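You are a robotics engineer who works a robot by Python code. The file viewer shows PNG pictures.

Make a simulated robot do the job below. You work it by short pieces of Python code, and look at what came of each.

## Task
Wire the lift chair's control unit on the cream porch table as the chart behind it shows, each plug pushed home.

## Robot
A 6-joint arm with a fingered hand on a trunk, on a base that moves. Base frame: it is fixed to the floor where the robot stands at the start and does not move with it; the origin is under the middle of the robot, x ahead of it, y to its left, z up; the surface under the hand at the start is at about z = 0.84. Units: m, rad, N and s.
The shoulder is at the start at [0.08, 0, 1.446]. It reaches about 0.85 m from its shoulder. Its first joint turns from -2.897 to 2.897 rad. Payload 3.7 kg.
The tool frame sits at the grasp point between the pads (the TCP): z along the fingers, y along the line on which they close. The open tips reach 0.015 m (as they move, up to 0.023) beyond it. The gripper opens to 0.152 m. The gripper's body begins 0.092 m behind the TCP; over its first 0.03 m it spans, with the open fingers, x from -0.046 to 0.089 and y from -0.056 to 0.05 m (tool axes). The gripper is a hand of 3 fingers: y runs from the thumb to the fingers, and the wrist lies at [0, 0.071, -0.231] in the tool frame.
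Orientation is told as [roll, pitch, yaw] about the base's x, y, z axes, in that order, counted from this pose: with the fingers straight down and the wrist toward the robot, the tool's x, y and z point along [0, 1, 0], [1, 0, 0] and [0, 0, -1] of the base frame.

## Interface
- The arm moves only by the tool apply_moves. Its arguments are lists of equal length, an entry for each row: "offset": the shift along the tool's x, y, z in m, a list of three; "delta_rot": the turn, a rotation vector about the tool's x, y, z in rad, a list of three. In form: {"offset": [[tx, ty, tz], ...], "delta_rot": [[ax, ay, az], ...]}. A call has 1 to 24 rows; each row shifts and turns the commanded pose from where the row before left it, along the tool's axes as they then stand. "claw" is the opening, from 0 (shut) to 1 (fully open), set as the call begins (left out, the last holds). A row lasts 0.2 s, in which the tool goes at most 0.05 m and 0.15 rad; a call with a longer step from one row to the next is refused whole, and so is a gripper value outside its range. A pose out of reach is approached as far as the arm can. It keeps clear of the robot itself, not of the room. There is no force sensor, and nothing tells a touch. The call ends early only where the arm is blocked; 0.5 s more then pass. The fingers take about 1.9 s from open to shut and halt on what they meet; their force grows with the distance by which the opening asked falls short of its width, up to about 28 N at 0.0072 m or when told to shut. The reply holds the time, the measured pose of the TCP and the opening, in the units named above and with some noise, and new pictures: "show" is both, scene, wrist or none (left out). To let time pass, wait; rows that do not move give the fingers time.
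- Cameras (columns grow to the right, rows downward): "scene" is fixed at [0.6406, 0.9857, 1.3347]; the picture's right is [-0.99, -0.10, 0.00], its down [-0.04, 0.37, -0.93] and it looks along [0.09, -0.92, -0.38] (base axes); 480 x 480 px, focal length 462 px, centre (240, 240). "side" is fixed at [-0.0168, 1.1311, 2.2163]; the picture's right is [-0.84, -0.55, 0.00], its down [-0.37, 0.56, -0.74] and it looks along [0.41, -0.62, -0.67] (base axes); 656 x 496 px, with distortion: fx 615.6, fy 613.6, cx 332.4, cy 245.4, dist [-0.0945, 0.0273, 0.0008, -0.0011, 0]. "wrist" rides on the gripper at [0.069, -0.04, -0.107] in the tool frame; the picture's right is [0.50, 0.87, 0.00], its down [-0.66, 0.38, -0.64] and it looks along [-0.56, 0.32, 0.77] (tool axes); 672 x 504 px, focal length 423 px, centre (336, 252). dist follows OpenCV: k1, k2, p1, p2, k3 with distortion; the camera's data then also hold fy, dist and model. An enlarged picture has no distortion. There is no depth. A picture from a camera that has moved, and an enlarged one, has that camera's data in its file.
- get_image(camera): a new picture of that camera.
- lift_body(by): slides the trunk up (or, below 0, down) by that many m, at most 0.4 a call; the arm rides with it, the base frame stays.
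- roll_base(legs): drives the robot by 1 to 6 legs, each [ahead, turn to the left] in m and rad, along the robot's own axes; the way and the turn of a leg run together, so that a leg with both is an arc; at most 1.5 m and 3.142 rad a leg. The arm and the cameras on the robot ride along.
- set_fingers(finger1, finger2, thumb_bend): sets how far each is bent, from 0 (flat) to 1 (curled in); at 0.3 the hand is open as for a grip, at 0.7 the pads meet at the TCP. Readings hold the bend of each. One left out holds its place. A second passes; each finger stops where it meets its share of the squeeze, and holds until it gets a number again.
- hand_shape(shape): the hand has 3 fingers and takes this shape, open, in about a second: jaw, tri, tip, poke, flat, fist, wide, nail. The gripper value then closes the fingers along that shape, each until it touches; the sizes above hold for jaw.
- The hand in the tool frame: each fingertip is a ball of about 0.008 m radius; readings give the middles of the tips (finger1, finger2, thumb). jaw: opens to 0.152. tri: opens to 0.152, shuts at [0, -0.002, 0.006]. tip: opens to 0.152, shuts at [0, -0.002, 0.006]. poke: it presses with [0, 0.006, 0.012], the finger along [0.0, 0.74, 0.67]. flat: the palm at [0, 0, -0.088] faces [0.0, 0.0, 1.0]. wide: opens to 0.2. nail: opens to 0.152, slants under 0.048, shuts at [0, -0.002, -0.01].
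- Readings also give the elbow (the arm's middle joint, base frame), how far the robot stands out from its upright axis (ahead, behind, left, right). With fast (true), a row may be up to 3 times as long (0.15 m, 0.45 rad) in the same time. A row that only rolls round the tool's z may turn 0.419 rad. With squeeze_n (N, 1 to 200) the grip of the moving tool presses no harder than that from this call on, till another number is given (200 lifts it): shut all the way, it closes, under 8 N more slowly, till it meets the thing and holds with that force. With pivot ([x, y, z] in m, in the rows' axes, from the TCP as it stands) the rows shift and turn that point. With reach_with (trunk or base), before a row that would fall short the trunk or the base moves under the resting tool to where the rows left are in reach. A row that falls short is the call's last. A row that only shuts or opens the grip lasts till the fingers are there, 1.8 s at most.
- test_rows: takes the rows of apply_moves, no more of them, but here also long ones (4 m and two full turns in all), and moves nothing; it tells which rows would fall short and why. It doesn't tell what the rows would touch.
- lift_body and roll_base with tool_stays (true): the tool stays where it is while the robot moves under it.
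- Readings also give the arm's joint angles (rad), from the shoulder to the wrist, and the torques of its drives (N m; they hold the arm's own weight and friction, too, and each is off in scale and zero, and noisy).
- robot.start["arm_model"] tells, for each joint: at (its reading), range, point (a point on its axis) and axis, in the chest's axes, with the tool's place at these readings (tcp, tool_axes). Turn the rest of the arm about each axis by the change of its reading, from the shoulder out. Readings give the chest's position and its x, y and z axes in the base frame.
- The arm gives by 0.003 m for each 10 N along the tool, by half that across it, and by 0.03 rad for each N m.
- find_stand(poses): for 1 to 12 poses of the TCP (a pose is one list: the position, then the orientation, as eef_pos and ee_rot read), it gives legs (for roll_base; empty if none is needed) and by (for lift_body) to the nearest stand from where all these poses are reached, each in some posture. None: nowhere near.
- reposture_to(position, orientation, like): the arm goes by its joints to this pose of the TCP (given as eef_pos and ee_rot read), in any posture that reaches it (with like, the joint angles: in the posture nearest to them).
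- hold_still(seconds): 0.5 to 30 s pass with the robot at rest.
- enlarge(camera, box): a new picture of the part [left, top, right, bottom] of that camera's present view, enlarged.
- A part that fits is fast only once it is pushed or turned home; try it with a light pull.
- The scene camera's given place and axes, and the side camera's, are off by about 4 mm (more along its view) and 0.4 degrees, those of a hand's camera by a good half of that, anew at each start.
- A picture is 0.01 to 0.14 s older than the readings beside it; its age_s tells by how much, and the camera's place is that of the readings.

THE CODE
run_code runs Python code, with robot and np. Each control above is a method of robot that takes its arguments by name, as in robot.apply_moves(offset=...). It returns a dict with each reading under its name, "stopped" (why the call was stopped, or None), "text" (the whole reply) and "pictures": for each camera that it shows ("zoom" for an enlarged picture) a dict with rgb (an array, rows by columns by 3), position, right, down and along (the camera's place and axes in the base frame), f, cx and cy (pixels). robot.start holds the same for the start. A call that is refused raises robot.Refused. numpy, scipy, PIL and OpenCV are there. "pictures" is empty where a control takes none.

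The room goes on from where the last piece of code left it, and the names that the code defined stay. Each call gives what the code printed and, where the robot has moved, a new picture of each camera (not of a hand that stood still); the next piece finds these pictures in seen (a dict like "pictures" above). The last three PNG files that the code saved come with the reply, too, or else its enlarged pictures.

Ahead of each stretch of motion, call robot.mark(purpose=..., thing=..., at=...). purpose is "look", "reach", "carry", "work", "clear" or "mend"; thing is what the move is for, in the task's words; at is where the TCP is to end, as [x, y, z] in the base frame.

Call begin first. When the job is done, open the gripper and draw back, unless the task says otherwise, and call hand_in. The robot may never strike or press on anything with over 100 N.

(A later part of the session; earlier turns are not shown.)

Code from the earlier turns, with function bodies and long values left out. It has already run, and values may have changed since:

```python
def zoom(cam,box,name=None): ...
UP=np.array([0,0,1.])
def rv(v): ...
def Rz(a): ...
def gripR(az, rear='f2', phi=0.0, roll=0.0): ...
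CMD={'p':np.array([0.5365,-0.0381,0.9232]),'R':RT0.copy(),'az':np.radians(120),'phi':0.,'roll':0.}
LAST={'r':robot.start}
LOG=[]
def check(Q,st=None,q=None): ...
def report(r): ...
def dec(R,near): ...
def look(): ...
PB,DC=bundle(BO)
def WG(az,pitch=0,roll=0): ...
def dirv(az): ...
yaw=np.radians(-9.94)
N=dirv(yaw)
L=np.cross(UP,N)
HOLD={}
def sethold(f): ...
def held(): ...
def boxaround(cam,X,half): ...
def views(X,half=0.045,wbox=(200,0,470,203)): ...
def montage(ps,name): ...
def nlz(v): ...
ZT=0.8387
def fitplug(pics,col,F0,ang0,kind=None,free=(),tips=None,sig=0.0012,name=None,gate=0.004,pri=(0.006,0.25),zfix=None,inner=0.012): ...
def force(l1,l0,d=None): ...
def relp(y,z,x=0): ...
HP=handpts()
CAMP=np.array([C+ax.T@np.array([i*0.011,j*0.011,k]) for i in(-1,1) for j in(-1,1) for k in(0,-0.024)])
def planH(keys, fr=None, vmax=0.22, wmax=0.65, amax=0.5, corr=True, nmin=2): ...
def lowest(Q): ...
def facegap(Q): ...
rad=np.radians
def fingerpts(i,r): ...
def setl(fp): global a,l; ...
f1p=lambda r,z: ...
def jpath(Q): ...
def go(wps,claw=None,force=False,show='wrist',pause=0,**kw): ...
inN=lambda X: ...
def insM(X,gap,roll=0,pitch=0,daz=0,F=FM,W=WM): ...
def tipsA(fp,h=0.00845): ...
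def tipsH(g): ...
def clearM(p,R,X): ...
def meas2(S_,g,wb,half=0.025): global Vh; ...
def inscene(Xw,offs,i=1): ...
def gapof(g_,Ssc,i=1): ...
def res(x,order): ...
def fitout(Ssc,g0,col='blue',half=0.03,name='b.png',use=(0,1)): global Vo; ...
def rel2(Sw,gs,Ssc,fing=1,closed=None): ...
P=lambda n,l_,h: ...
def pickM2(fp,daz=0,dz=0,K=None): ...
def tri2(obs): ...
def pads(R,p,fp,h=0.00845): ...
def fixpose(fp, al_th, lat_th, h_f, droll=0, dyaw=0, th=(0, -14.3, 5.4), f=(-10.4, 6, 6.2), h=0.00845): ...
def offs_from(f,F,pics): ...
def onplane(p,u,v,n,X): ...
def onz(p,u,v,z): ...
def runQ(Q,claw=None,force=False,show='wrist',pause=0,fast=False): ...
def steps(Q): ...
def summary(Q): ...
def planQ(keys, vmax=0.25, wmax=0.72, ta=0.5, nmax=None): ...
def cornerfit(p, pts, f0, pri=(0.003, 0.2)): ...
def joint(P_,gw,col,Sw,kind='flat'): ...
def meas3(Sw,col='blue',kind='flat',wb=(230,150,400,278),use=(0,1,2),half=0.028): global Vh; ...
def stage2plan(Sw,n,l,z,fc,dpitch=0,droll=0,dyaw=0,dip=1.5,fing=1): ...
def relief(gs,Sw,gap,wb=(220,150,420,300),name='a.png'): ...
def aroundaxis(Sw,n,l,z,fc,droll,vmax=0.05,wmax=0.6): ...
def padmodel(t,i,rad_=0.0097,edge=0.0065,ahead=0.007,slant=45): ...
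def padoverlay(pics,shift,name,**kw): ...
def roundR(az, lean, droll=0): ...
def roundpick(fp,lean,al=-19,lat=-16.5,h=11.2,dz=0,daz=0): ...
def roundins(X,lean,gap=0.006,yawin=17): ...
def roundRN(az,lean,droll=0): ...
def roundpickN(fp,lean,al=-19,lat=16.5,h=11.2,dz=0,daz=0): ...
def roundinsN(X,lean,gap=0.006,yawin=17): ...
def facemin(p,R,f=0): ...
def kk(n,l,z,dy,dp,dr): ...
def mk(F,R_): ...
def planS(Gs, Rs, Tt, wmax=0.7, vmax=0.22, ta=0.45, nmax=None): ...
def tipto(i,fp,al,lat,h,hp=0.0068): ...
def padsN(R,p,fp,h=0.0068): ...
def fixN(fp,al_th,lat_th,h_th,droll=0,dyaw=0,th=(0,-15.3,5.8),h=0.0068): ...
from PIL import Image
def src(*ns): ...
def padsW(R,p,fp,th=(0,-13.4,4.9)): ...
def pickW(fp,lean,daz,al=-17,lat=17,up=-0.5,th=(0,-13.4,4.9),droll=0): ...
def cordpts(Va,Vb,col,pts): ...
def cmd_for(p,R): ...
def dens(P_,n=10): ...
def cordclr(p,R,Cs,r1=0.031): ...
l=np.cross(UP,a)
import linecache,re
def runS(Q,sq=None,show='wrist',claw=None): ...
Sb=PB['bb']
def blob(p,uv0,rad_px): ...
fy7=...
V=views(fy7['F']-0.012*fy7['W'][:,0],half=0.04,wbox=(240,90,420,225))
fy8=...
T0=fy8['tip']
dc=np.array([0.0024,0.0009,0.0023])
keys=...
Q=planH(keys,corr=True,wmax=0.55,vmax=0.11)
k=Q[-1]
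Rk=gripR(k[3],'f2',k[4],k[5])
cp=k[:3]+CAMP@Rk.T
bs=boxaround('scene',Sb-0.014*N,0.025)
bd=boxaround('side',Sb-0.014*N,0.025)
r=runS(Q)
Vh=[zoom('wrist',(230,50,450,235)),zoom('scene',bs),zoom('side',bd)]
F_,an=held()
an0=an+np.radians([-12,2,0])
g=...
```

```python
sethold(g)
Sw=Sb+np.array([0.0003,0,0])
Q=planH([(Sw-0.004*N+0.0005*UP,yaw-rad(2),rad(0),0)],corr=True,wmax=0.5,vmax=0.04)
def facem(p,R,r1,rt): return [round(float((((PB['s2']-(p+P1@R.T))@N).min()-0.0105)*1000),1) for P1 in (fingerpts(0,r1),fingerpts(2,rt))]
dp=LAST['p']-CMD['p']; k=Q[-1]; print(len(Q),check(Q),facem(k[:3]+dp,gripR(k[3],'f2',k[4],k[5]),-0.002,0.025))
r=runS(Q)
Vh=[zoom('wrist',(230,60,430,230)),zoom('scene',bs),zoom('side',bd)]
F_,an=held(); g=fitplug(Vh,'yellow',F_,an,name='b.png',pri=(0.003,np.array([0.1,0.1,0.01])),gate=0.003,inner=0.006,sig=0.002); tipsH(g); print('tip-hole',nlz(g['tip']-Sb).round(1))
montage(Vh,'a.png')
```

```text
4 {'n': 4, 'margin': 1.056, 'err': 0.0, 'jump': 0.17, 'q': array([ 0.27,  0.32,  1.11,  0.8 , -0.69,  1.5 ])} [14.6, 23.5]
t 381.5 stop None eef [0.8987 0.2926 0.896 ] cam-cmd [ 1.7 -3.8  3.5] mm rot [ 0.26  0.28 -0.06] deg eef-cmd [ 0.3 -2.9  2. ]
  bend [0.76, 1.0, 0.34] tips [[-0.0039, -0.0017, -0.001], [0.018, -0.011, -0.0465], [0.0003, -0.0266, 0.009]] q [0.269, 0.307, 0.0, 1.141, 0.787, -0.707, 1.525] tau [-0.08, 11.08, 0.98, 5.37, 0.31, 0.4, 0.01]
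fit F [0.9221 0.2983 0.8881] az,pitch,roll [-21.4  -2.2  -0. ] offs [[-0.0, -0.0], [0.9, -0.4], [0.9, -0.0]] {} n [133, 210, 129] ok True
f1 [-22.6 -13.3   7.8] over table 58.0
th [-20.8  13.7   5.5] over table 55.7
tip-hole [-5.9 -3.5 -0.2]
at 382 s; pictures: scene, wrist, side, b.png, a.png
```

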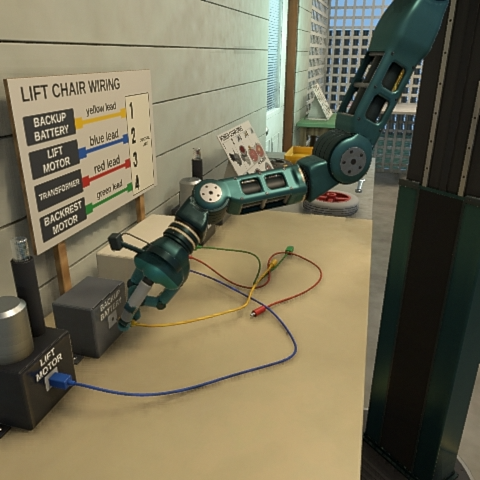

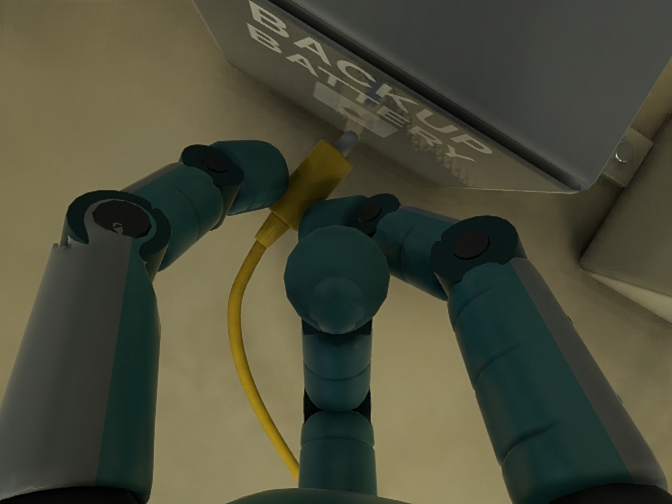

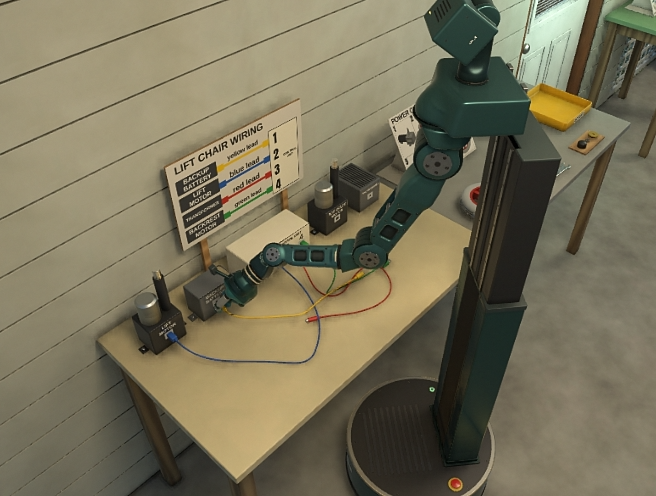

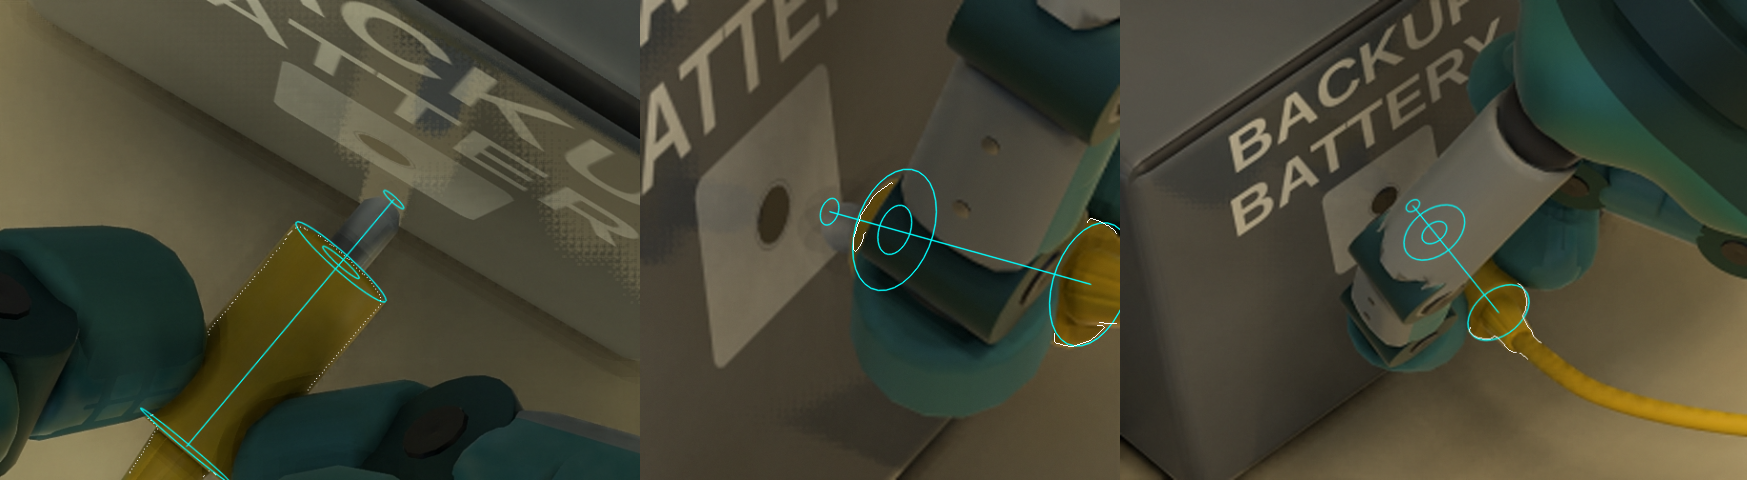

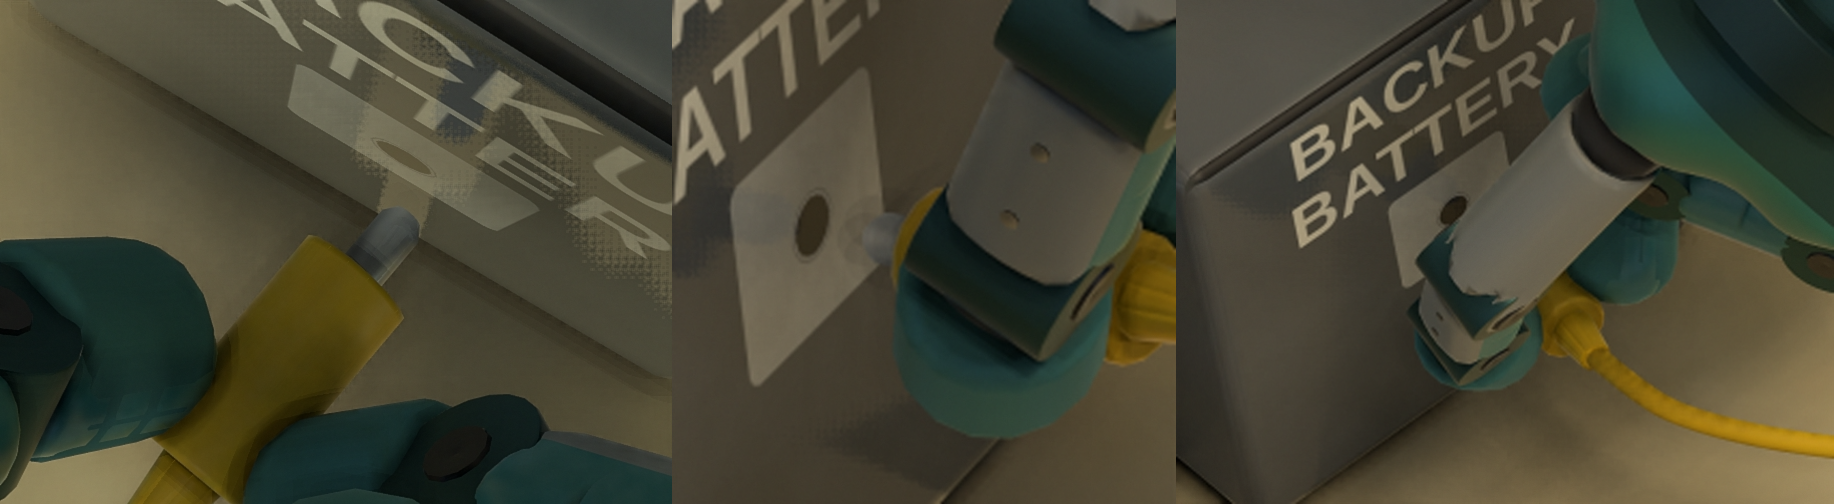

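```python
Vz=[zoom('wrist',(320,85,390,175)),zoom('scene',boxaround('scene',Sb-0.006*N,0.011))]
ims=[]
for p in Vz:
    im=p['rgb'].astype('f4'); im=np.clip((im-im.min())/(np.percentile(im,99.5)-im.min())*255,0,255).astype('u1'); ims.append(im); print(im.shape)
Image.fromarray(ims[0]).save('a.png'); Image.fromarray(ims[1]).save('b.png')
```

```text
(504, 672, 3)
(480, 480, 3)
at 382 s; pictures: a.png, b.png
```

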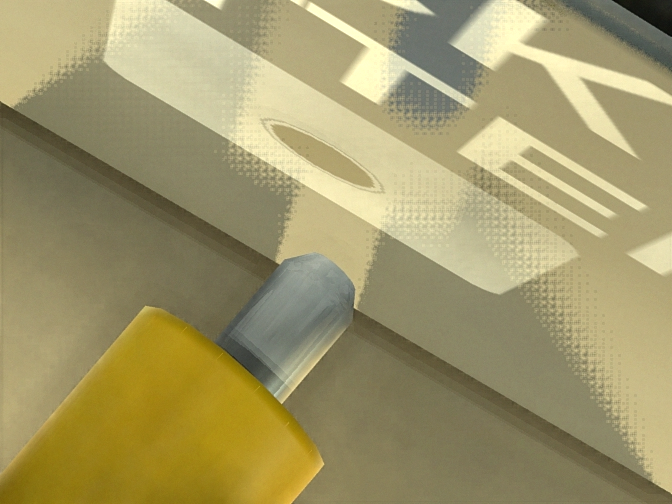

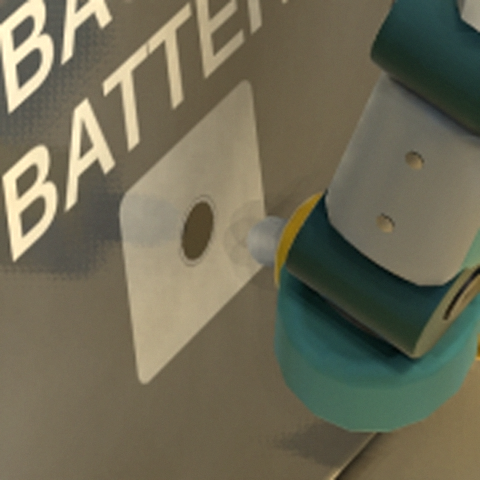

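```python
Hh=tri2([(Vz[0],322,156),(Vz[1],198,231)]); Tp=tri2([(Vz[0],329,266),(Vz[1],254,238)]); print(Hh,nlz(Hh-Sb),'tip-hole',nlz(Tp-Hh).round(2),'vs fit',nlz(Tp-g['tip']).round(2))
Rr=g['F']-0.0277*g['W'][:,0]; d=Tp-Rr; an=np.array([np.arctan2(d[1],d[0]),np.arcsin(d[2]/np.linalg.norm(d)),0]); print(np.degrees(an),np.linalg.norm(d))
g1=dict(g); g1['W']=WG(*an); g1['F']=Tp-0.0094*g1['W'][:,0]; g1['ang']=an; g1['tip']=Tp; sethold(g1); tipsH(g1)
aim=Hh+0.0012*L+0.0007*UP
def keyrows(keys):
    Tt=HOLD['F']+HOLD['W'][:,0]*HOLD['pin']; Wh=HOLD['W']; dR=LAST['R']@CMD['R'].T; d=(LAST['p']+LAST['R']@Tt)-(CMD['p']+CMD['R']@Tt); Q=[]
    for X,az,pi in keys:
        R=dR.T@WG(az,pi,0)@Wh.T; Q.append(np.r_[X-d-R@Tt,dec(R,CMD['az'])])
    return np.array(Q)
Q=keyrows([(Tp+0.65*(aim-0.004*N-Tp),an[0]+rad(3),an[1]+rad(1.5)),(aim-0.0025*N,an[0]+rad(6),an[1]+rad(3)),(aim+0.0005*N,an[0]+rad(8),an[1]+rad(3.5)),(aim+0.0035*N+0.0004*L,an[0]+rad(9),an[1]+rad(4)),(aim+0.006*N+0.0006*L,an[0]+rad(10),an[1]+rad(4))])
dp=LAST['p']-CMD['p']; print(check(Q),[facem(k[:3]+dp,gripR(k[3],'f2',k[4],k[5]),-0.004,0.027) for k in Q])
```

```text
[0.936  0.2975 0.8881] [-1.2753  0.0213  0.1895] tip-hole [-4.78 -3.48 -2.09] vs fit [-0.11  0.04 -1.7 ]
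[-21.406  -4.827   0.   ] 0.03708685227652754
f1 [-23.  -13.3   8. ] over table 58.0
th [-21.   13.7   5.8] over table 55.7
{'n': 5, 'margin': 0.99, 'err': 0.0, 'jump': 0.11, 'q': array([ 0.33,  0.36,  1.02,  0.95, -0.8 ,  1.18])} [[14.9, 24.9], [12.7, 24.3], [8.9, 22.0], [5.8, 19.4], [2.6, 17.2]]
at 382 s; pictures: none, as the robot has not moved
```

```python
robot.mark(purpose='work',thing='yellow lead plug into the backup battery socket',at=[float(x) for x in Q[-1][:3]])
REF=LOG[-1]; r=runS(Q); force(LOG[-1],REF)
Vh=[zoom('wrist',(230,60,430,230)),zoom('scene',bs),zoom('side',bd)]; montage(Vh,'a.png')
```

```text
t 383.6 stop None eef [0.9096 0.2915 0.8974] cam-cmd [-0.3 -2.7  3.7] mm rot [0.14 0.4  0.1 ] deg eef-cmd [-0.6 -2.3  2.5]
  bend [0.77, 1.0, 0.34] tips [[-0.0055, -0.0031, -0.0037], [0.018, -0.011, -0.0465], [0.0003, -0.0266, 0.0093]] q [0.328, 0.342, 0.0, 1.065, 0.942, -0.82, 1.206] tau [1.67, 12.33, 1.19, 6.23, 0.14, 0.95, -0.34]
dtau [ 1.75  1.25  0.86 -0.17  0.55 -0.35] per N along n [ 0.334  0.493  0.224 -0.067  0.212 -0.074] F(n,l,z) [ 1.8 -1.5  2.1] n only 3.1
at 384 s; pictures: scene, wrist, side, a.png
```

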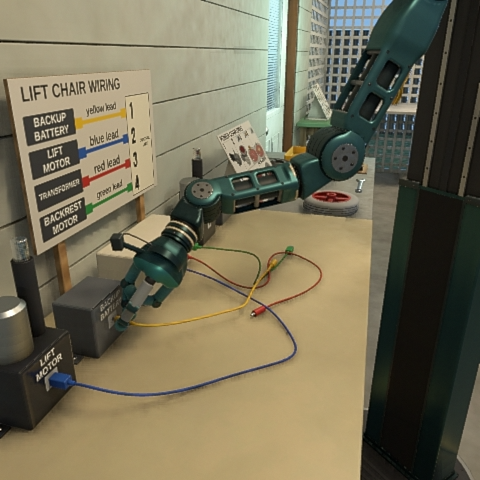

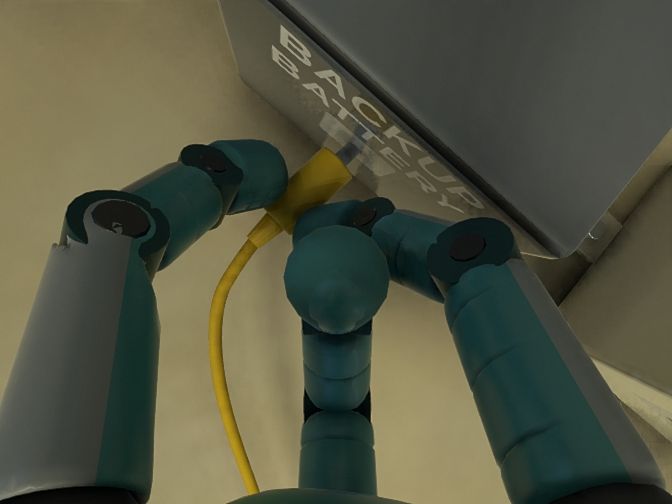

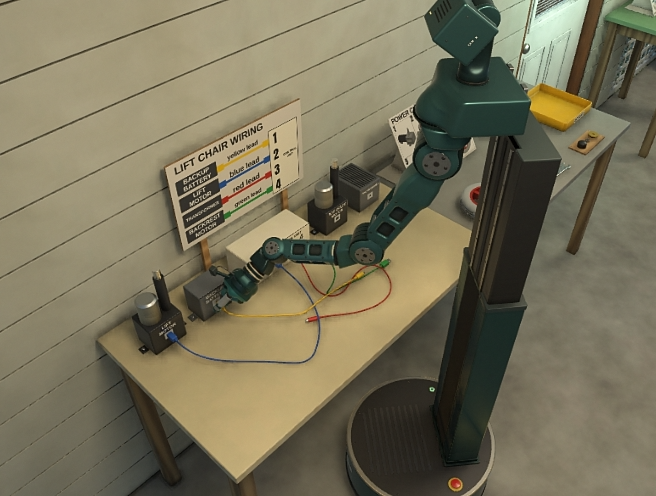

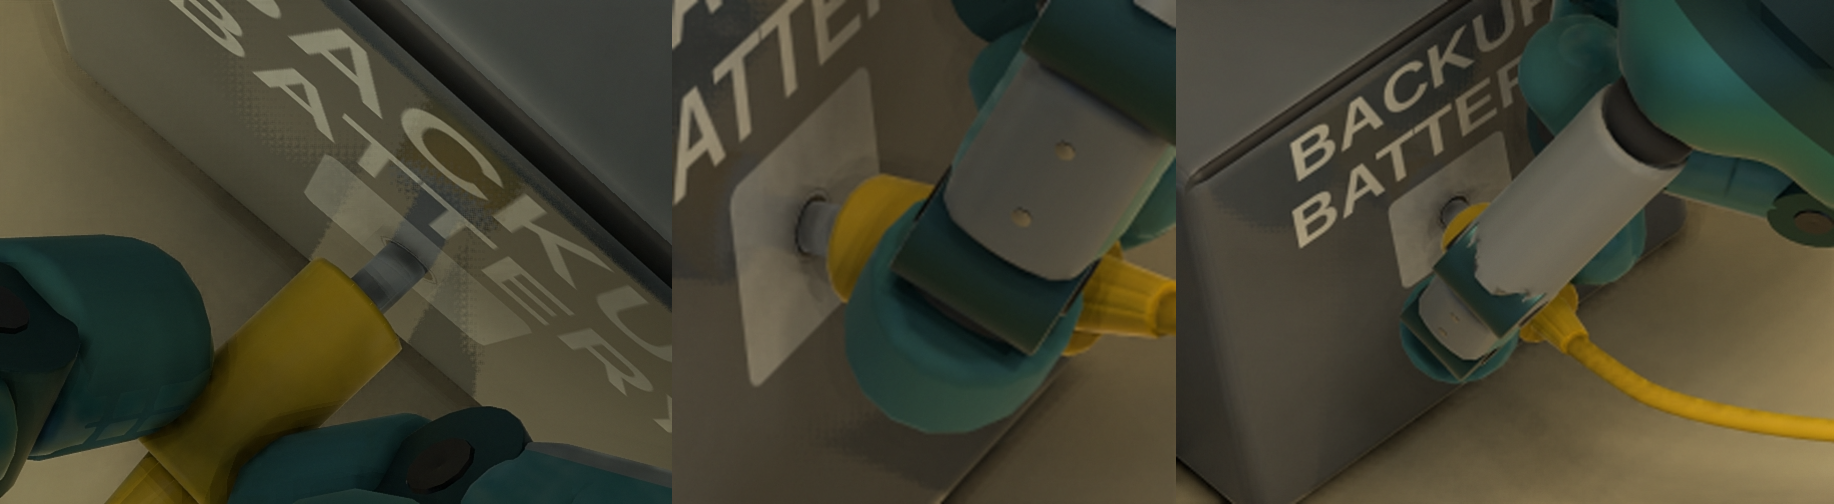

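```python
look(); an0=np.array([yaw-rad(8),rad(-2),0]); g=fitplug(Vh,'yellow',Hh-0.0058*WG(*an0)[:,0],an0,name='b.png',pri=(0.003,np.array([0.1,0.1,0.01])),gate=0.003,inner=0.006,sig=0.002); tipsH(g); print('F-hole',nlz(g['F']-Hh).round(1),'tip',nlz(g['tip']-Hh).round(1))
print(facem(LAST['p'],LAST['R'],-0.006,0.027))
for t in LAST['r']['fingertips']: print(nlz(LAST['p']+LAST['R']@np.array(t)-Hh).round(1))
pz=zoom('wrist',(300,110,560,305),'a.png')
```

```text
cam-cmd [-0.3 -2.7  3.7] rot [0.14 0.4  0.1 ]
fit F [0.9287 0.2994 0.8881] az,pitch,roll [-18.  -2.   0.] offs [[0.0, -0.0], [1.5, -0.0], [1.3, 0.3]] {} n [185, 185, 185] ok True
f1 [-23.  -13.5  10.2] over table 60.4
th [-21.   13.6   6.1] over table 56.3
F-hole [-7.5  0.6  0. ] tip [ 1.8 -0.7 -0.3]
[5.2, 19.5]
[-31.8  -9.5  11. ]
[-35.7  -9.9  60.3]
[-26.1  17.    6.9]
at 384 s; pictures: b.png, a.png
```

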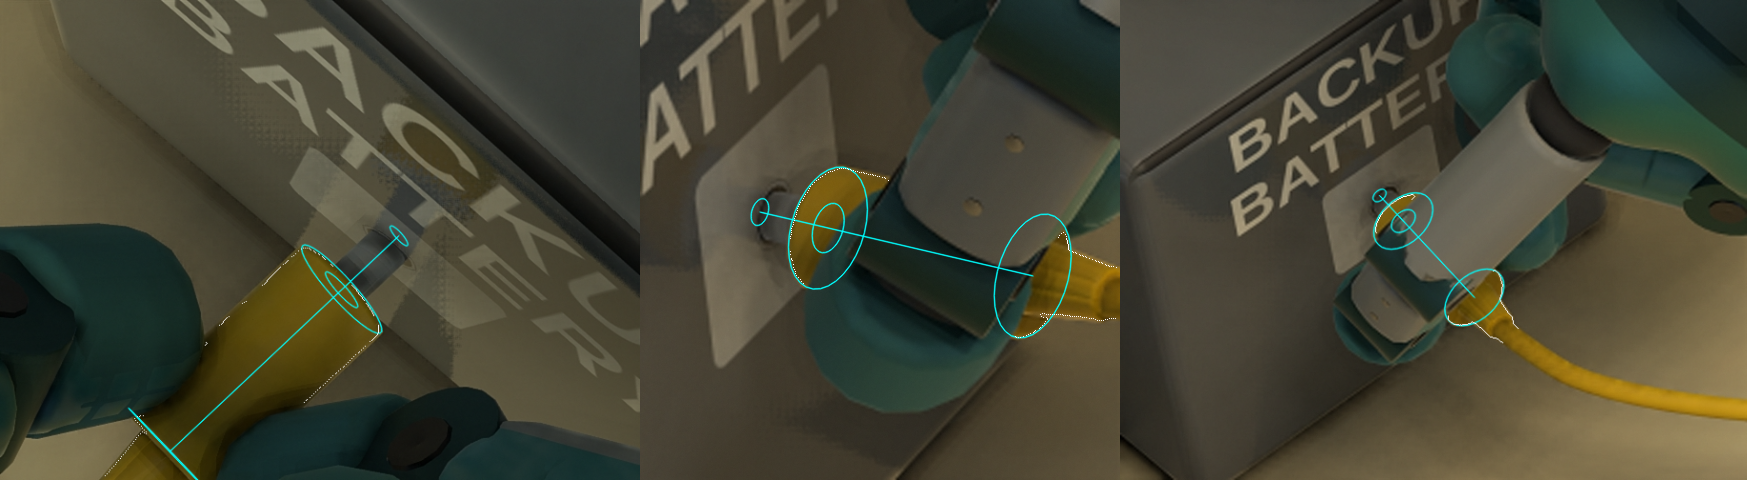

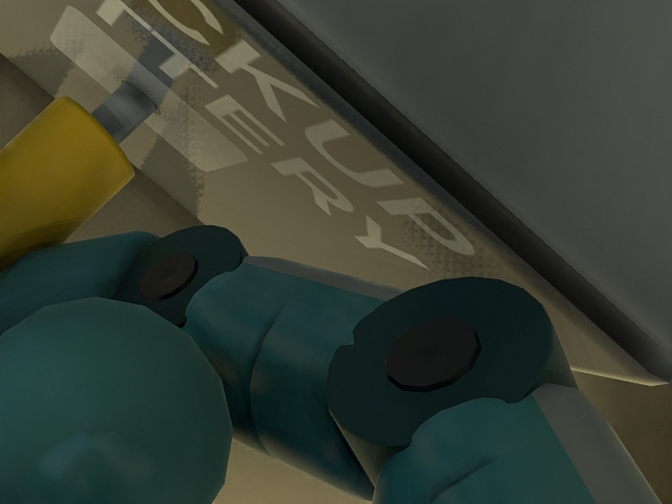

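```python
def boxclr(p,R,r1,rt,top=0.9353,Hn=None):
    out=[]
    for P1 in (fingerpts(0,r1),fingerpts(2,rt),HP):
        X=p+P1@R.T; dn=np.maximum(0,((Hh if Hn is None else Hn)-X)@N); dz=np.maximum(0,X[:,2]-top); d=np.hypot(dn,dz); j=d.argmin(); out.append((round(float(d[j]-(0.0105 if P1 is not HP else 0))*1000,1),int(j)))
    return out
print(boxclr(LAST['p'],LAST['R'],-0.006,0.027))
ft=[LAST['p']+LAST['R']@np.array(t) for t in LAST['r']['fingertips']]; pm=(ft[0]+ft[2])/2; ax=ft[2]-ft[0]; ax/=np.linalg.norm(ax); Pc=g['F']-0.022*g['W'][:,0]
def step(dy,dl,n,l_,z):
    R1=rv(-ax*rad(dl)); p=Pc+R1@(LAST['p']-Pc); R=R1@LAST['R']; R2=Rz(rad(dy)); p=g['tip']+R2@(p-g['tip'])+(n*N+l_*L+z*UP)/1000; return p,R2@R
Q=[]
for s in [(3,3,0.8,0.3,-0.2),(6,6,2.2,0.6,-0.5),(7,8,4.2,0.6,-0.7),(7,8,6.2,0.6,-0.8)]:
    p,R=step(*s); c=cmd_for(p,R); Q.append(np.r_[c[0],c[1:]]); print(boxclr(p,R,-0.006,0.027),[nlz(p+R@np.array(LAST['r']['fingertips'][i])-Hh).round(1) for i in (0,2)])
Q=np.array(Q); print(check(Q))
```

```text
[(6.0, 10), (18.1, 23), (43.5, 29)]
[(6.1, 10), (18.9, 23), (46.5, 29)] [array([-30.9, -10.9,  10.8]), array([-26.7,  15.9,   6.7])]
[(5.6, 11), (18.9, 23), (48.8, 29)] [array([-29.4, -12.3,  10.5]), array([-26.5,  14.7,   6.4])]
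[(4.5, 11), (17.6, 23), (48.8, 29)] [array([-27.4, -12.9,  10.3]), array([-25. ,  14.2,   6.2])]
[(2.5, 11), (15.6, 23), (46.8, 29)] [array([-25.4, -12.9,  10.2]), array([-23. ,  14.2,   6.1])]
{'n': 4, 'margin': 0.952, 'err': 0.0, 'jump': 0.14, 'q': array([ 0.36,  0.35,  0.99,  1.03, -0.85,  0.89])}
at 384 s; pictures: none, as the robot has not moved
```

```python
r=runS(Q); force(LOG[-1],REF)
Vh=[zoom('wrist',(230,60,430,230)),zoom('scene',bs),zoom('side',bd)]; montage(Vh,'a.png')
an0=np.array([yaw-rad(3),rad(-1),0]); g=fitplug(Vh,'yellow',Hh-0.004*WG(*an0)[:,0],an0,name='b.png',pri=(0.003,np.array([0.1,0.1,0.01])),gate=0.003,inner=0.006,sig=0.002); tipsH(g); print('F-hole',nlz(g['F']-Hh).round(1),'tip',nlz(g['tip']-Hh).round(1))
```

```text
t 384.6 stop None eef [0.9135 0.2875 0.8983] cam-cmd [-1.5 -1.7  4.1] mm rot [0.18 0.29 0.1 ] deg eef-cmd [-2.8 -2.9  3.2]
  bend [0.79, 1.0, 0.34] tips [[-0.0089, -0.0049, -0.005], [0.018, -0.011, -0.0465], [0.0002, -0.0264, 0.0088]] q [0.36, 0.333, 0.0, 1.035, 1.014, -0.869, 0.925] tau [2.49, 12.42, 0.82, 5.55, 0.09, 1.0, -0.29]
dtau [ 2.57  1.34  0.18 -0.22  0.6  -0.3 ] per N along n [ 0.332  0.501  0.226 -0.048  0.215 -0.063] F(n,l,z) [ 1.8 -2.4  1.7] n only 3.3
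fit F [0.9294 0.2995 0.8882] az,pitch,roll [-11.3   0.4  -0. ] offs [[0.0, -0.0], [0.7, 0.5], [0.3, 0.9]] {} n [171, 155, 148] ok True
f1 [-23.4 -13.    9.6] over table 58.9
th [-18.   13.4   6.8] over table 56.2
F-hole [-6.9  0.8  0.1] tip [2.5 0.6 0.2]
at 385 s; pictures: scene, wrist, side, a.png, b.png
```

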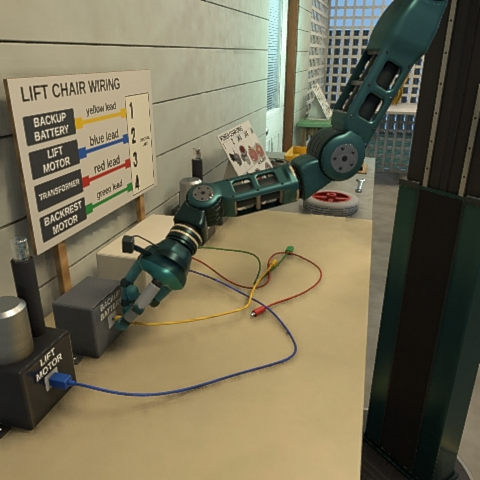

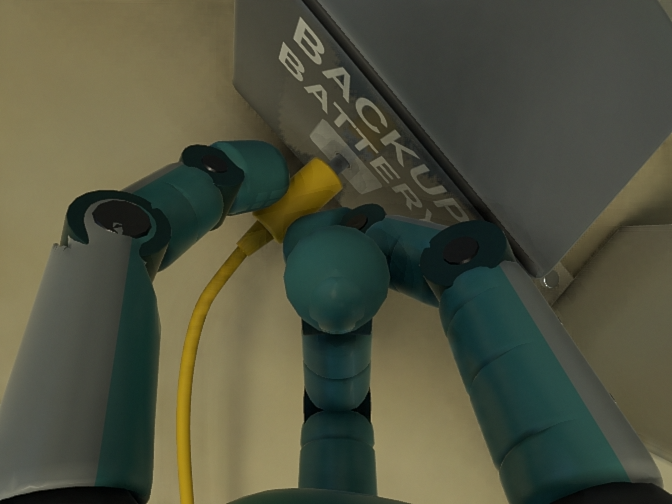

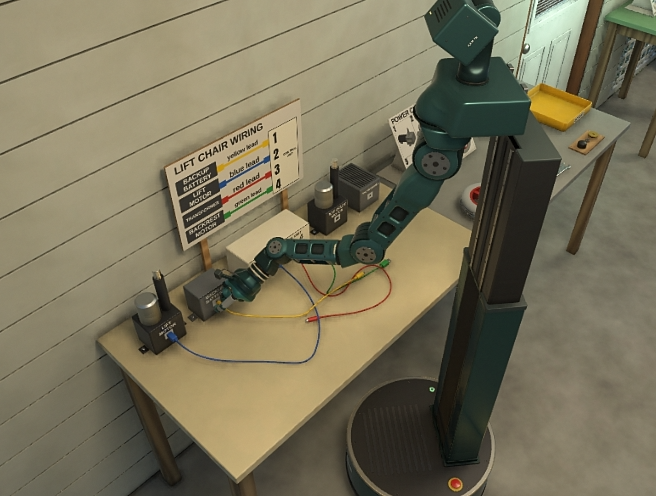

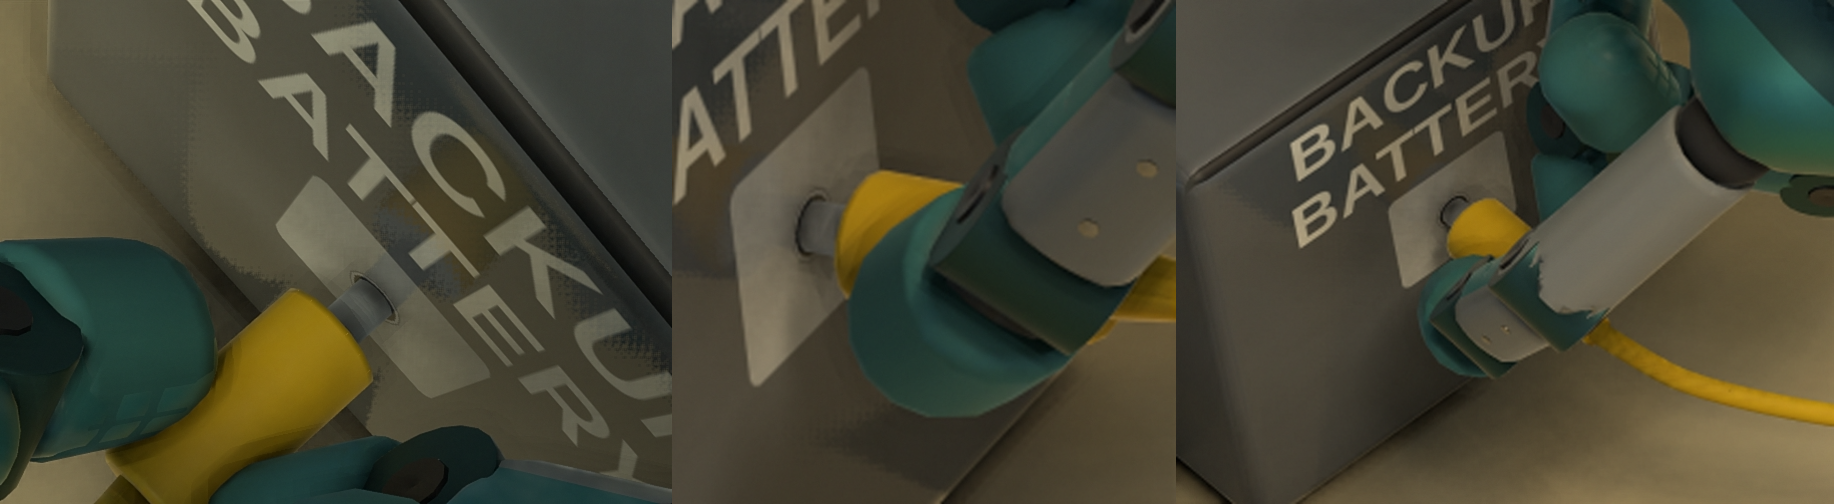

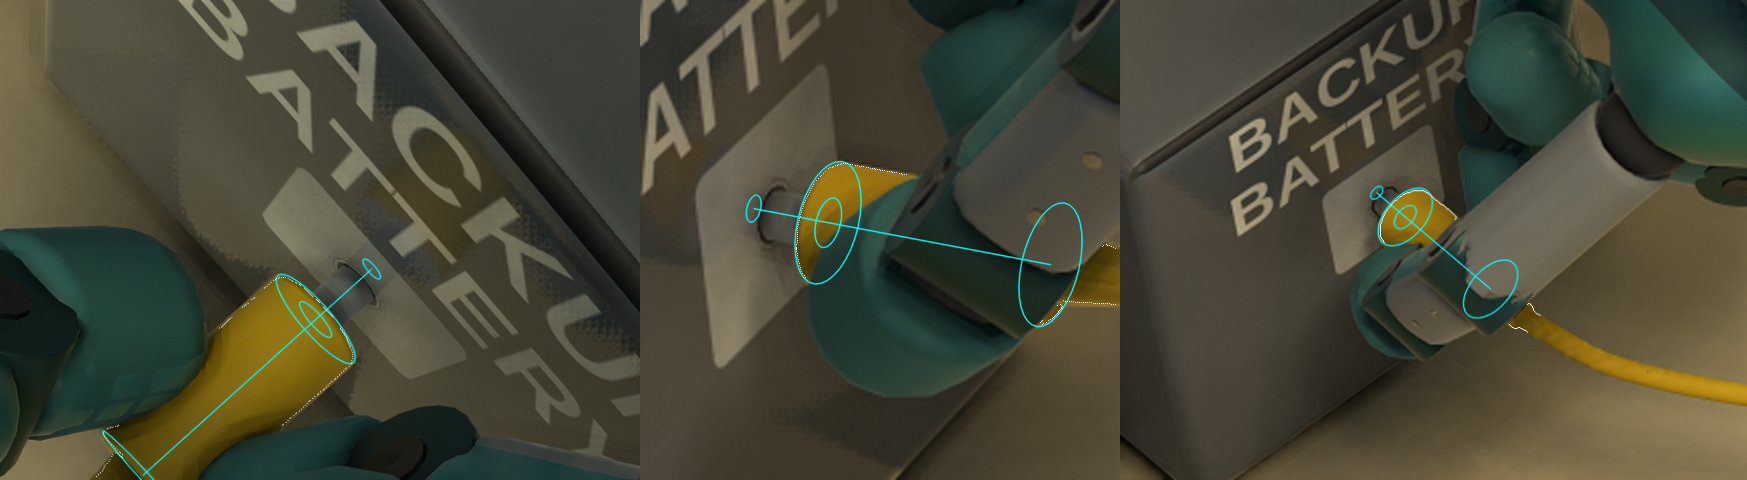

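```python
print(boxclr(LAST['p'],LAST['R'],0.0,0.0265))
ft=[LAST['p']+LAST['R']@np.array(t) for t in LAST['r']['fingertips']]; ax=ft[2]-ft[0]; ax/=np.linalg.norm(ax); Pc=g['F']-0.0205*g['W'][:,0]+0.004*UP
Q=[]
for s in [(0,6,0.3,0,0),(0,12,1.0,0,0),(0,13,6.5,0,0)]:
    p,R=step(*s); c=cmd_for(p,R); Q.append(np.r_[c[0],c[1:]]); print(boxclr(p,R,0.0,0.0265),[nlz(p+R@np.array(LAST['r']['fingertips'][i])-Hh).round(1) for i in (0,2)])
Q=np.array(Q); print(check(Q),(lowest(Q)*1000).round(0),[round((k[:3]+gripR(k[3],'f2',k[4],k[5])@[0,0.071,-0.231])[2]-ZT,3) for k in Q])
```

```text
[(0.7, 12), (16.6, 23), (48.1, 29)]
[(3.1, 15), (17.0, 23), (52.3, 29)] [array([-30.7, -11.5,   9.4]), array([-24.7,  14.8,   6.7])]
[(3.6, 23), (16.9, 23), (55.8, 29)] [array([-30.4, -11.4,   9.3]), array([-24.4,  14.9,   6.6])]
[(-1.8, 23), (11.5, 23), (50.9, 29)] [array([-25. , -11.4,   9.3]), array([-19. ,  14.9,   6.6])]
{'n': 3, 'margin': 0.971, 'err': 0.0, 'jump': 0.11, 'q': array([ 0.31,  0.3 ,  1.01,  1.04, -0.69,  0.68])} [74. 69. 68.] [np.float64(0.218), np.float64(0.209), np.float64(0.207)]
at 385 s; pictures: none, as the robot has not moved
```

```python
def knk(p,R): return [round(float(((Hh-(p+R@x))@N-0.0102)*1000),1) for x in (f1p(41.7,-43),f1p(28,-27),f1p(15.3,-12))]
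print(knk(LAST['p'],LAST['R']))
Q=[]
for s in [(0,7,0.3,0,0),(0,14,0.8,0,0),(0,15,6.3,0,0)]:
    p,R=step(*s); c=cmd_for(p,R); Q.append(np.r_[c[0],c[1:]]); print(knk(p,R))
Q=np.array(Q); r=runS(Q); force(LOG[-1],REF)
Vh=[zoom('wrist',(230,80,430,250)),zoom('scene',bs),zoom('side',bd)]; montage(Vh,'a.png')
an0=np.array([yaw-rad(2),rad(0),0]); g=fitplug(Vh,'yellow',Hh-0.005*WG(*an0)[:,0],an0,name='b.png',pri=(0.003,np.array([0.1,0.1,0.01])),gate=0.003,inner=0.006,sig=0.002); tipsH(g); print('F-hole',nlz(g['F']-Hh).round(1),'tip',nlz(g['tip']-Hh).round(1))
```

```text
[-0.4, 1.7, 3.5]
[6.3, 6.1, 5.9]
[13.0, 10.7, 8.4]
[8.6, 5.9, 3.3]
t 385.7 stop None eef [0.9165 0.2861 0.9009] cam-cmd [-2.6 -2.6  3.1] mm rot [ 0.13 -0.15  0.06] deg eef-cmd [-4.3 -4.2  3.2]
  bend [0.72, 1.0, 0.35] tips [[0.0018, 0.0013, 0.0025], [0.018, -0.011, -0.0465], [0.0002, -0.0167, 0.0059]] q [0.304, 0.264, 0.0, 1.052, 1.031, -0.675, 0.668] tau [-0.04, 12.12, 1.53, 6.23, 0.3, 0.86, -0.27]
dtau [ 0.04  1.04  0.86 -0.01  0.46 -0.28] per N along n [ 0.331  0.482  0.208 -0.036  0.196 -0.044] F(n,l,z) [1.4 0.  1.8] n only 2.5
fit F [0.9314 0.2998 0.8912] az,pitch,roll [-7.3 -1.2 -0. ] offs [[-0.0, 0.0], [0.0, 0.0], [0.0, 0.0]] {} n [139, 0, 0] ok True
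f1 [ -8.3 -13.8   9.4] over table 62.1
th [-13.2   3.3   4.7] over table 57.4
F-hole [-5.   1.4  3.1] tip [4.4 1.9 2.9]
at 386 s; pictures: scene, wrist, side, a.png, b.png
```

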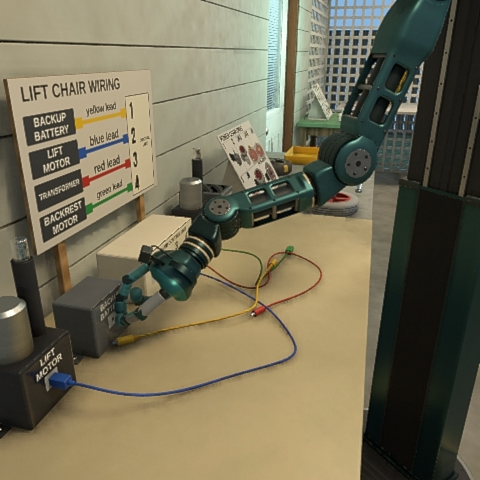

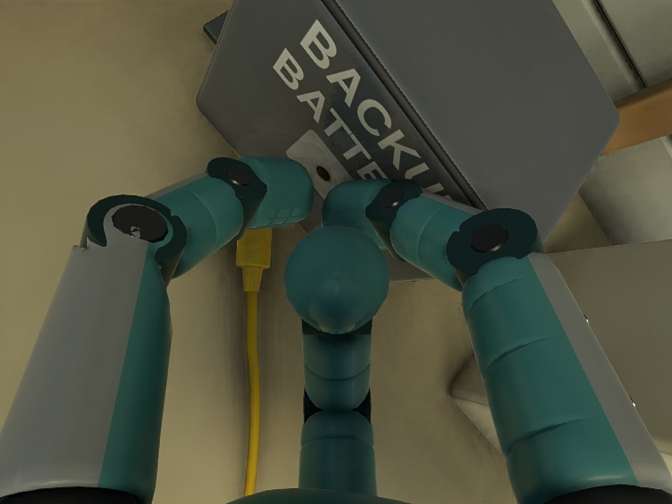

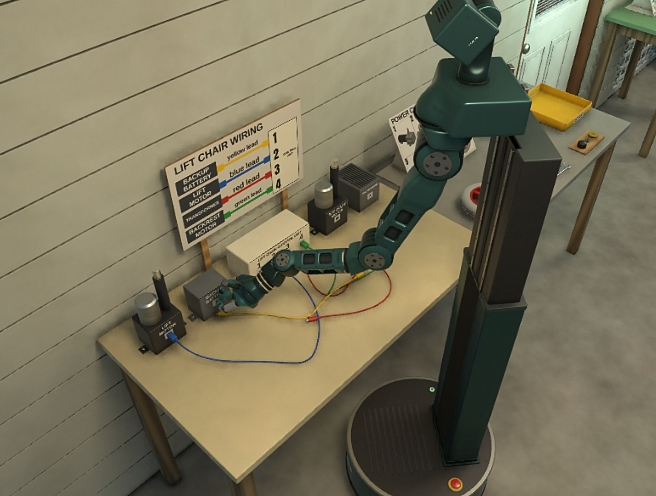

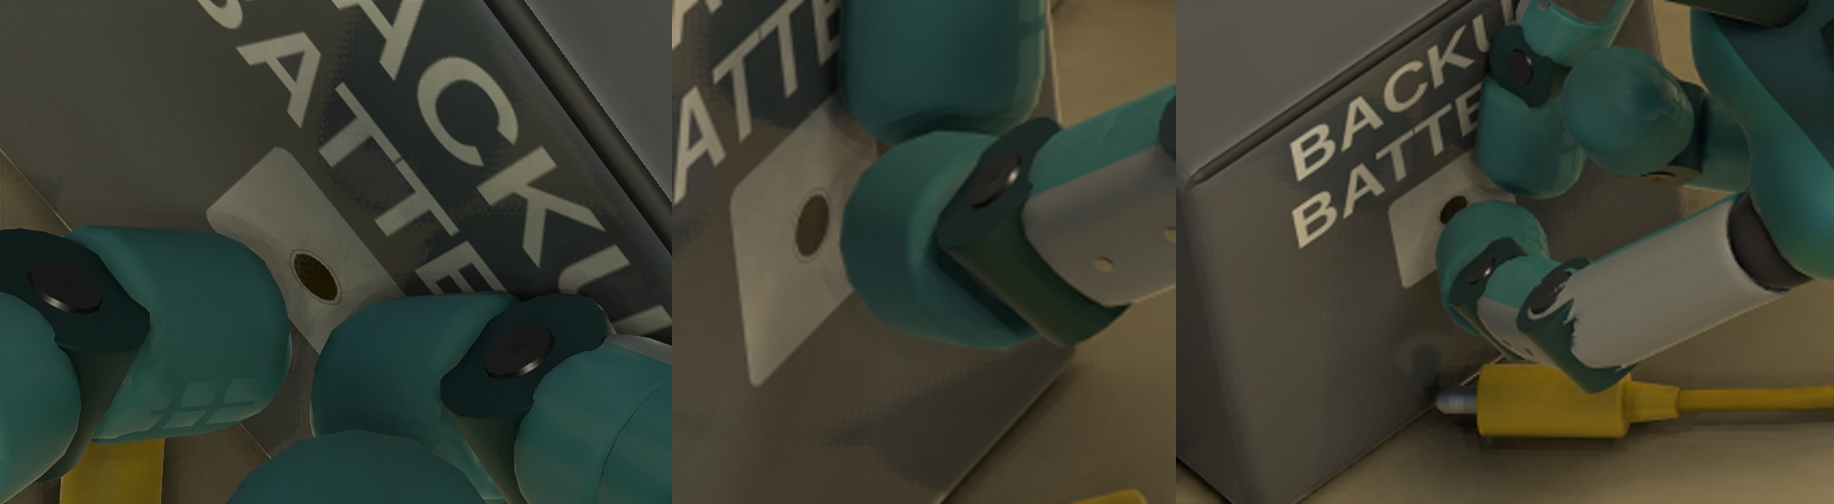

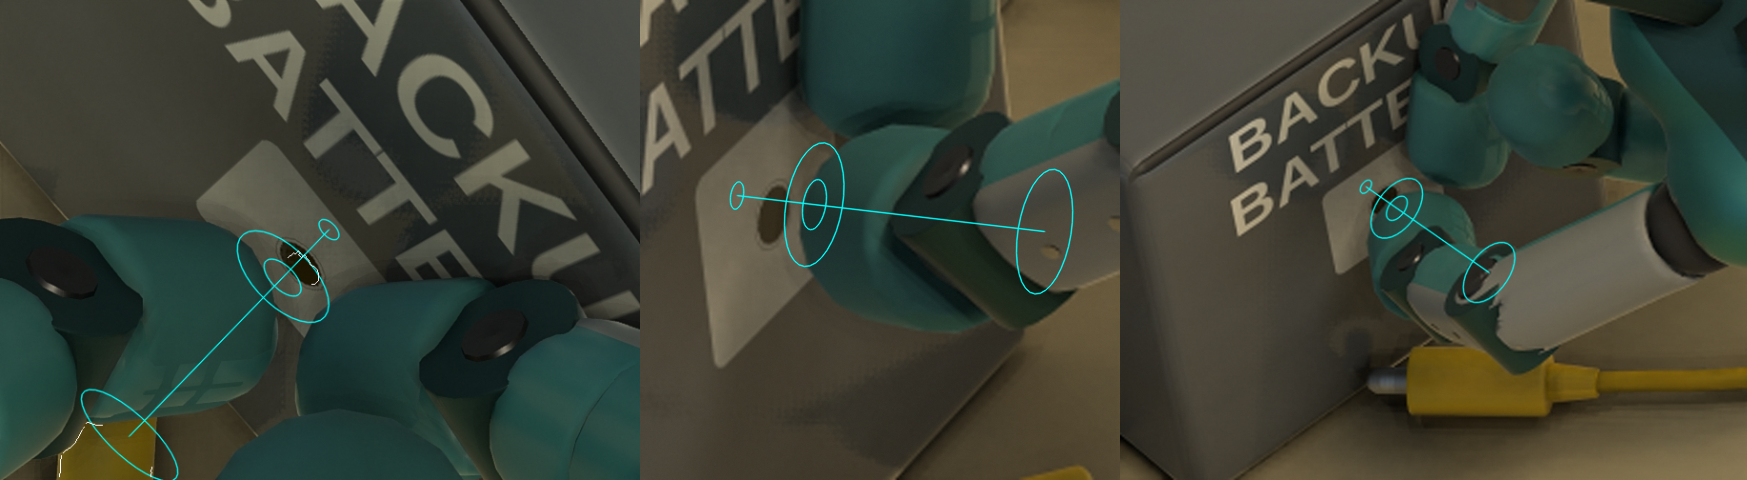

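```python
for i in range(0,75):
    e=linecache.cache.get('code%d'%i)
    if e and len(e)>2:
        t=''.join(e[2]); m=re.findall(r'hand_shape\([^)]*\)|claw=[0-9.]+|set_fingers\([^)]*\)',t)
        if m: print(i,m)
for l_ in LOG:
    if 50<l_['t']<75: print(l_['t'],l_['bend'],l_['fingertips'][0],l_['fingertips'][2],nlz(np.array(l_['eef_pos'])-PB['s3']).round(1),l_['joint torques'])
```

```text
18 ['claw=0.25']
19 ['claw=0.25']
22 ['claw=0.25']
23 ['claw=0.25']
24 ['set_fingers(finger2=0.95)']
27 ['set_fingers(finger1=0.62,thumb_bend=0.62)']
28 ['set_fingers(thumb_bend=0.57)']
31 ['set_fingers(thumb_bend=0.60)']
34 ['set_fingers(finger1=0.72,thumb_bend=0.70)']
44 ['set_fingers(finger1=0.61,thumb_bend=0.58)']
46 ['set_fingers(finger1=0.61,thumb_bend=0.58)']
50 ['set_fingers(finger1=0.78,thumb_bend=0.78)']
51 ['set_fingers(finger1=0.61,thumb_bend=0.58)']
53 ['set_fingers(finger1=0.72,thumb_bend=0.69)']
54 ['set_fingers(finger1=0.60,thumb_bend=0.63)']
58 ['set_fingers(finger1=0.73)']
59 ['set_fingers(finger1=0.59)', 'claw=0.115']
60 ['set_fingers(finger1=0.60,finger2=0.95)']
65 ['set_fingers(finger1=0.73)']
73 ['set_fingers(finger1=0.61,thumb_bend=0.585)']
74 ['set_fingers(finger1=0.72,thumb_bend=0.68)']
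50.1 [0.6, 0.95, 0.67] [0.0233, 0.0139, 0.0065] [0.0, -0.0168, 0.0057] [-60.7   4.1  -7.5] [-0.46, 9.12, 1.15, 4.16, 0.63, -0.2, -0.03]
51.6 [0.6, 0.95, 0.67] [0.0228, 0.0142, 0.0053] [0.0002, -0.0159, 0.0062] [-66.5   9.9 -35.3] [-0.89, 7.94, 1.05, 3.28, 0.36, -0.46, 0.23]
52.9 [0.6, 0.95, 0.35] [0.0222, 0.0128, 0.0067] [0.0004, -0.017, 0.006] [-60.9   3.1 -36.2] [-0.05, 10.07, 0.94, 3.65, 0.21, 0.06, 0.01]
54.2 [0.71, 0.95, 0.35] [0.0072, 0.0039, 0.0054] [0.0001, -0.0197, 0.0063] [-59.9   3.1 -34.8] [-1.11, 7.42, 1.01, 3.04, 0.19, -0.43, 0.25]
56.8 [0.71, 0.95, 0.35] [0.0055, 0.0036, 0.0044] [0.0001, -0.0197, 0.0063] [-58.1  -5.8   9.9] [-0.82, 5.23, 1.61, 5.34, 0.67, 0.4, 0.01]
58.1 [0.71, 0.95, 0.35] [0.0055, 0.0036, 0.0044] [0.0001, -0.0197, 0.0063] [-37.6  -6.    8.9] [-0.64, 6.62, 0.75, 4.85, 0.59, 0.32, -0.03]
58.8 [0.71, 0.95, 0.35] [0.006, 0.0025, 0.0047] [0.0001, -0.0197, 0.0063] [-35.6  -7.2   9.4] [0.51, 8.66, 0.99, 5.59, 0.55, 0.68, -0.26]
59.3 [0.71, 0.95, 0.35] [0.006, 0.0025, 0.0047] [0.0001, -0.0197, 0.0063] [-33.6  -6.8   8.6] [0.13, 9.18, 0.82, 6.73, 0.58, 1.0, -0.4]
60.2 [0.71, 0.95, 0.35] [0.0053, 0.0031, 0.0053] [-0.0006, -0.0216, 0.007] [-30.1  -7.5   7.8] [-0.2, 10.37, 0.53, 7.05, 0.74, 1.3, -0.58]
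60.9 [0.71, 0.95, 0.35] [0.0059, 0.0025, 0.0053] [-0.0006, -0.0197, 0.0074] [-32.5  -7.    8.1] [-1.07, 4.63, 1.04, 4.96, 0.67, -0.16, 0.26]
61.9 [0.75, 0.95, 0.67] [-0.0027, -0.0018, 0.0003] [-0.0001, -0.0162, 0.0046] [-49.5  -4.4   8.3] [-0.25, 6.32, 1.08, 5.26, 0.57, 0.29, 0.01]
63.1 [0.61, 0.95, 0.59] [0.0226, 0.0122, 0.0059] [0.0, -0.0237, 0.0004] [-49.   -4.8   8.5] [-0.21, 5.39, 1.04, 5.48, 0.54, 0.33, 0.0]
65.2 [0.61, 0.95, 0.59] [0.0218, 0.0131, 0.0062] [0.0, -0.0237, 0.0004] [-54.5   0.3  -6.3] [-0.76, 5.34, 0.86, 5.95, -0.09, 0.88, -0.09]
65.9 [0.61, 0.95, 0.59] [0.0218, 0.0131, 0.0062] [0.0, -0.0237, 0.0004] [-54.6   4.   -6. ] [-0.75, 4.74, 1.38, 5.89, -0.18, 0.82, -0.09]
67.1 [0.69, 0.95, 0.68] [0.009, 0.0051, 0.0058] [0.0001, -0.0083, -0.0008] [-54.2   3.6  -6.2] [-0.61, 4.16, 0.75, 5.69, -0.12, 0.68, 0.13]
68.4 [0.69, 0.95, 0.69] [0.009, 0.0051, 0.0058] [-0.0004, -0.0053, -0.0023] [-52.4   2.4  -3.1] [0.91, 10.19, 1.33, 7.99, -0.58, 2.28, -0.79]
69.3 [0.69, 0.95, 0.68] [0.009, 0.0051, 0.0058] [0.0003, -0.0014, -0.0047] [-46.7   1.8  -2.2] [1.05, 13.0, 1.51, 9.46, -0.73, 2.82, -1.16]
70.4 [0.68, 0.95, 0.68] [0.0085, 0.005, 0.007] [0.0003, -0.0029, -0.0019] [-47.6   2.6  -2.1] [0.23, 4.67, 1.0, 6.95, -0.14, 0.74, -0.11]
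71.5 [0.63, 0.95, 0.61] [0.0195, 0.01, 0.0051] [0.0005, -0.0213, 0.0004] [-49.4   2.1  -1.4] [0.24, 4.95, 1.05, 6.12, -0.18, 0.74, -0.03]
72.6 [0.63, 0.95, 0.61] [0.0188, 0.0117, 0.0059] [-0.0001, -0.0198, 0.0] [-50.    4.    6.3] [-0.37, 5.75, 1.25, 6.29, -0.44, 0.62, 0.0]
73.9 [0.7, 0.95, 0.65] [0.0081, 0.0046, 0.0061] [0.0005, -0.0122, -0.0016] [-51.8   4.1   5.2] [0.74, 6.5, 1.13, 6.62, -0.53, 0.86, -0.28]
at 386 s; pictures: none, as the robot has not moved
```

```python
X0=onz(Vh[2],(1478-1176)*502/504,400*502/504,ZT+0.0068); X1=onz(Vh[2],(1678-1176)*502/504,401*502/504,ZT+0.0068); d=X0-X1; print(X0,X1,nlz(X0-Sb))
V=views(X0-0.015*d/np.linalg.norm(d),half=0.04,wbox=(190,200,330,305))
fy=fitplug(V,'yellow',X0,[np.arctan2(d[1],d[0]),0,0],name='b.png',pri=(0.004,np.array([0.1,0.05,0.01])),gate=0.004,inner=0.006,sig=0.002); print(nlz(fy['F']-Sb).round(1),nlz(fy['tip']-Sb).round(1))
p1=zoom('scene',(100,225,340,405),'a.png')
```

```text
[0.9305 0.3063 0.8455] [0.8976 0.2852 0.8455] [ -8.2335   7.7289 -42.4092]
fit F [0.9287 0.3061 0.8453] az,pitch,roll [32.2  0.   0. ] offs [[0.0, -0.0], [0.4, 0.2], [0.4, 0.5]] {} n [159, 135, 138] ok True
[-10.    7.2 -42.6] [ -3.   13.5 -42.6]
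at 386 s; pictures: b.png, a.png
```

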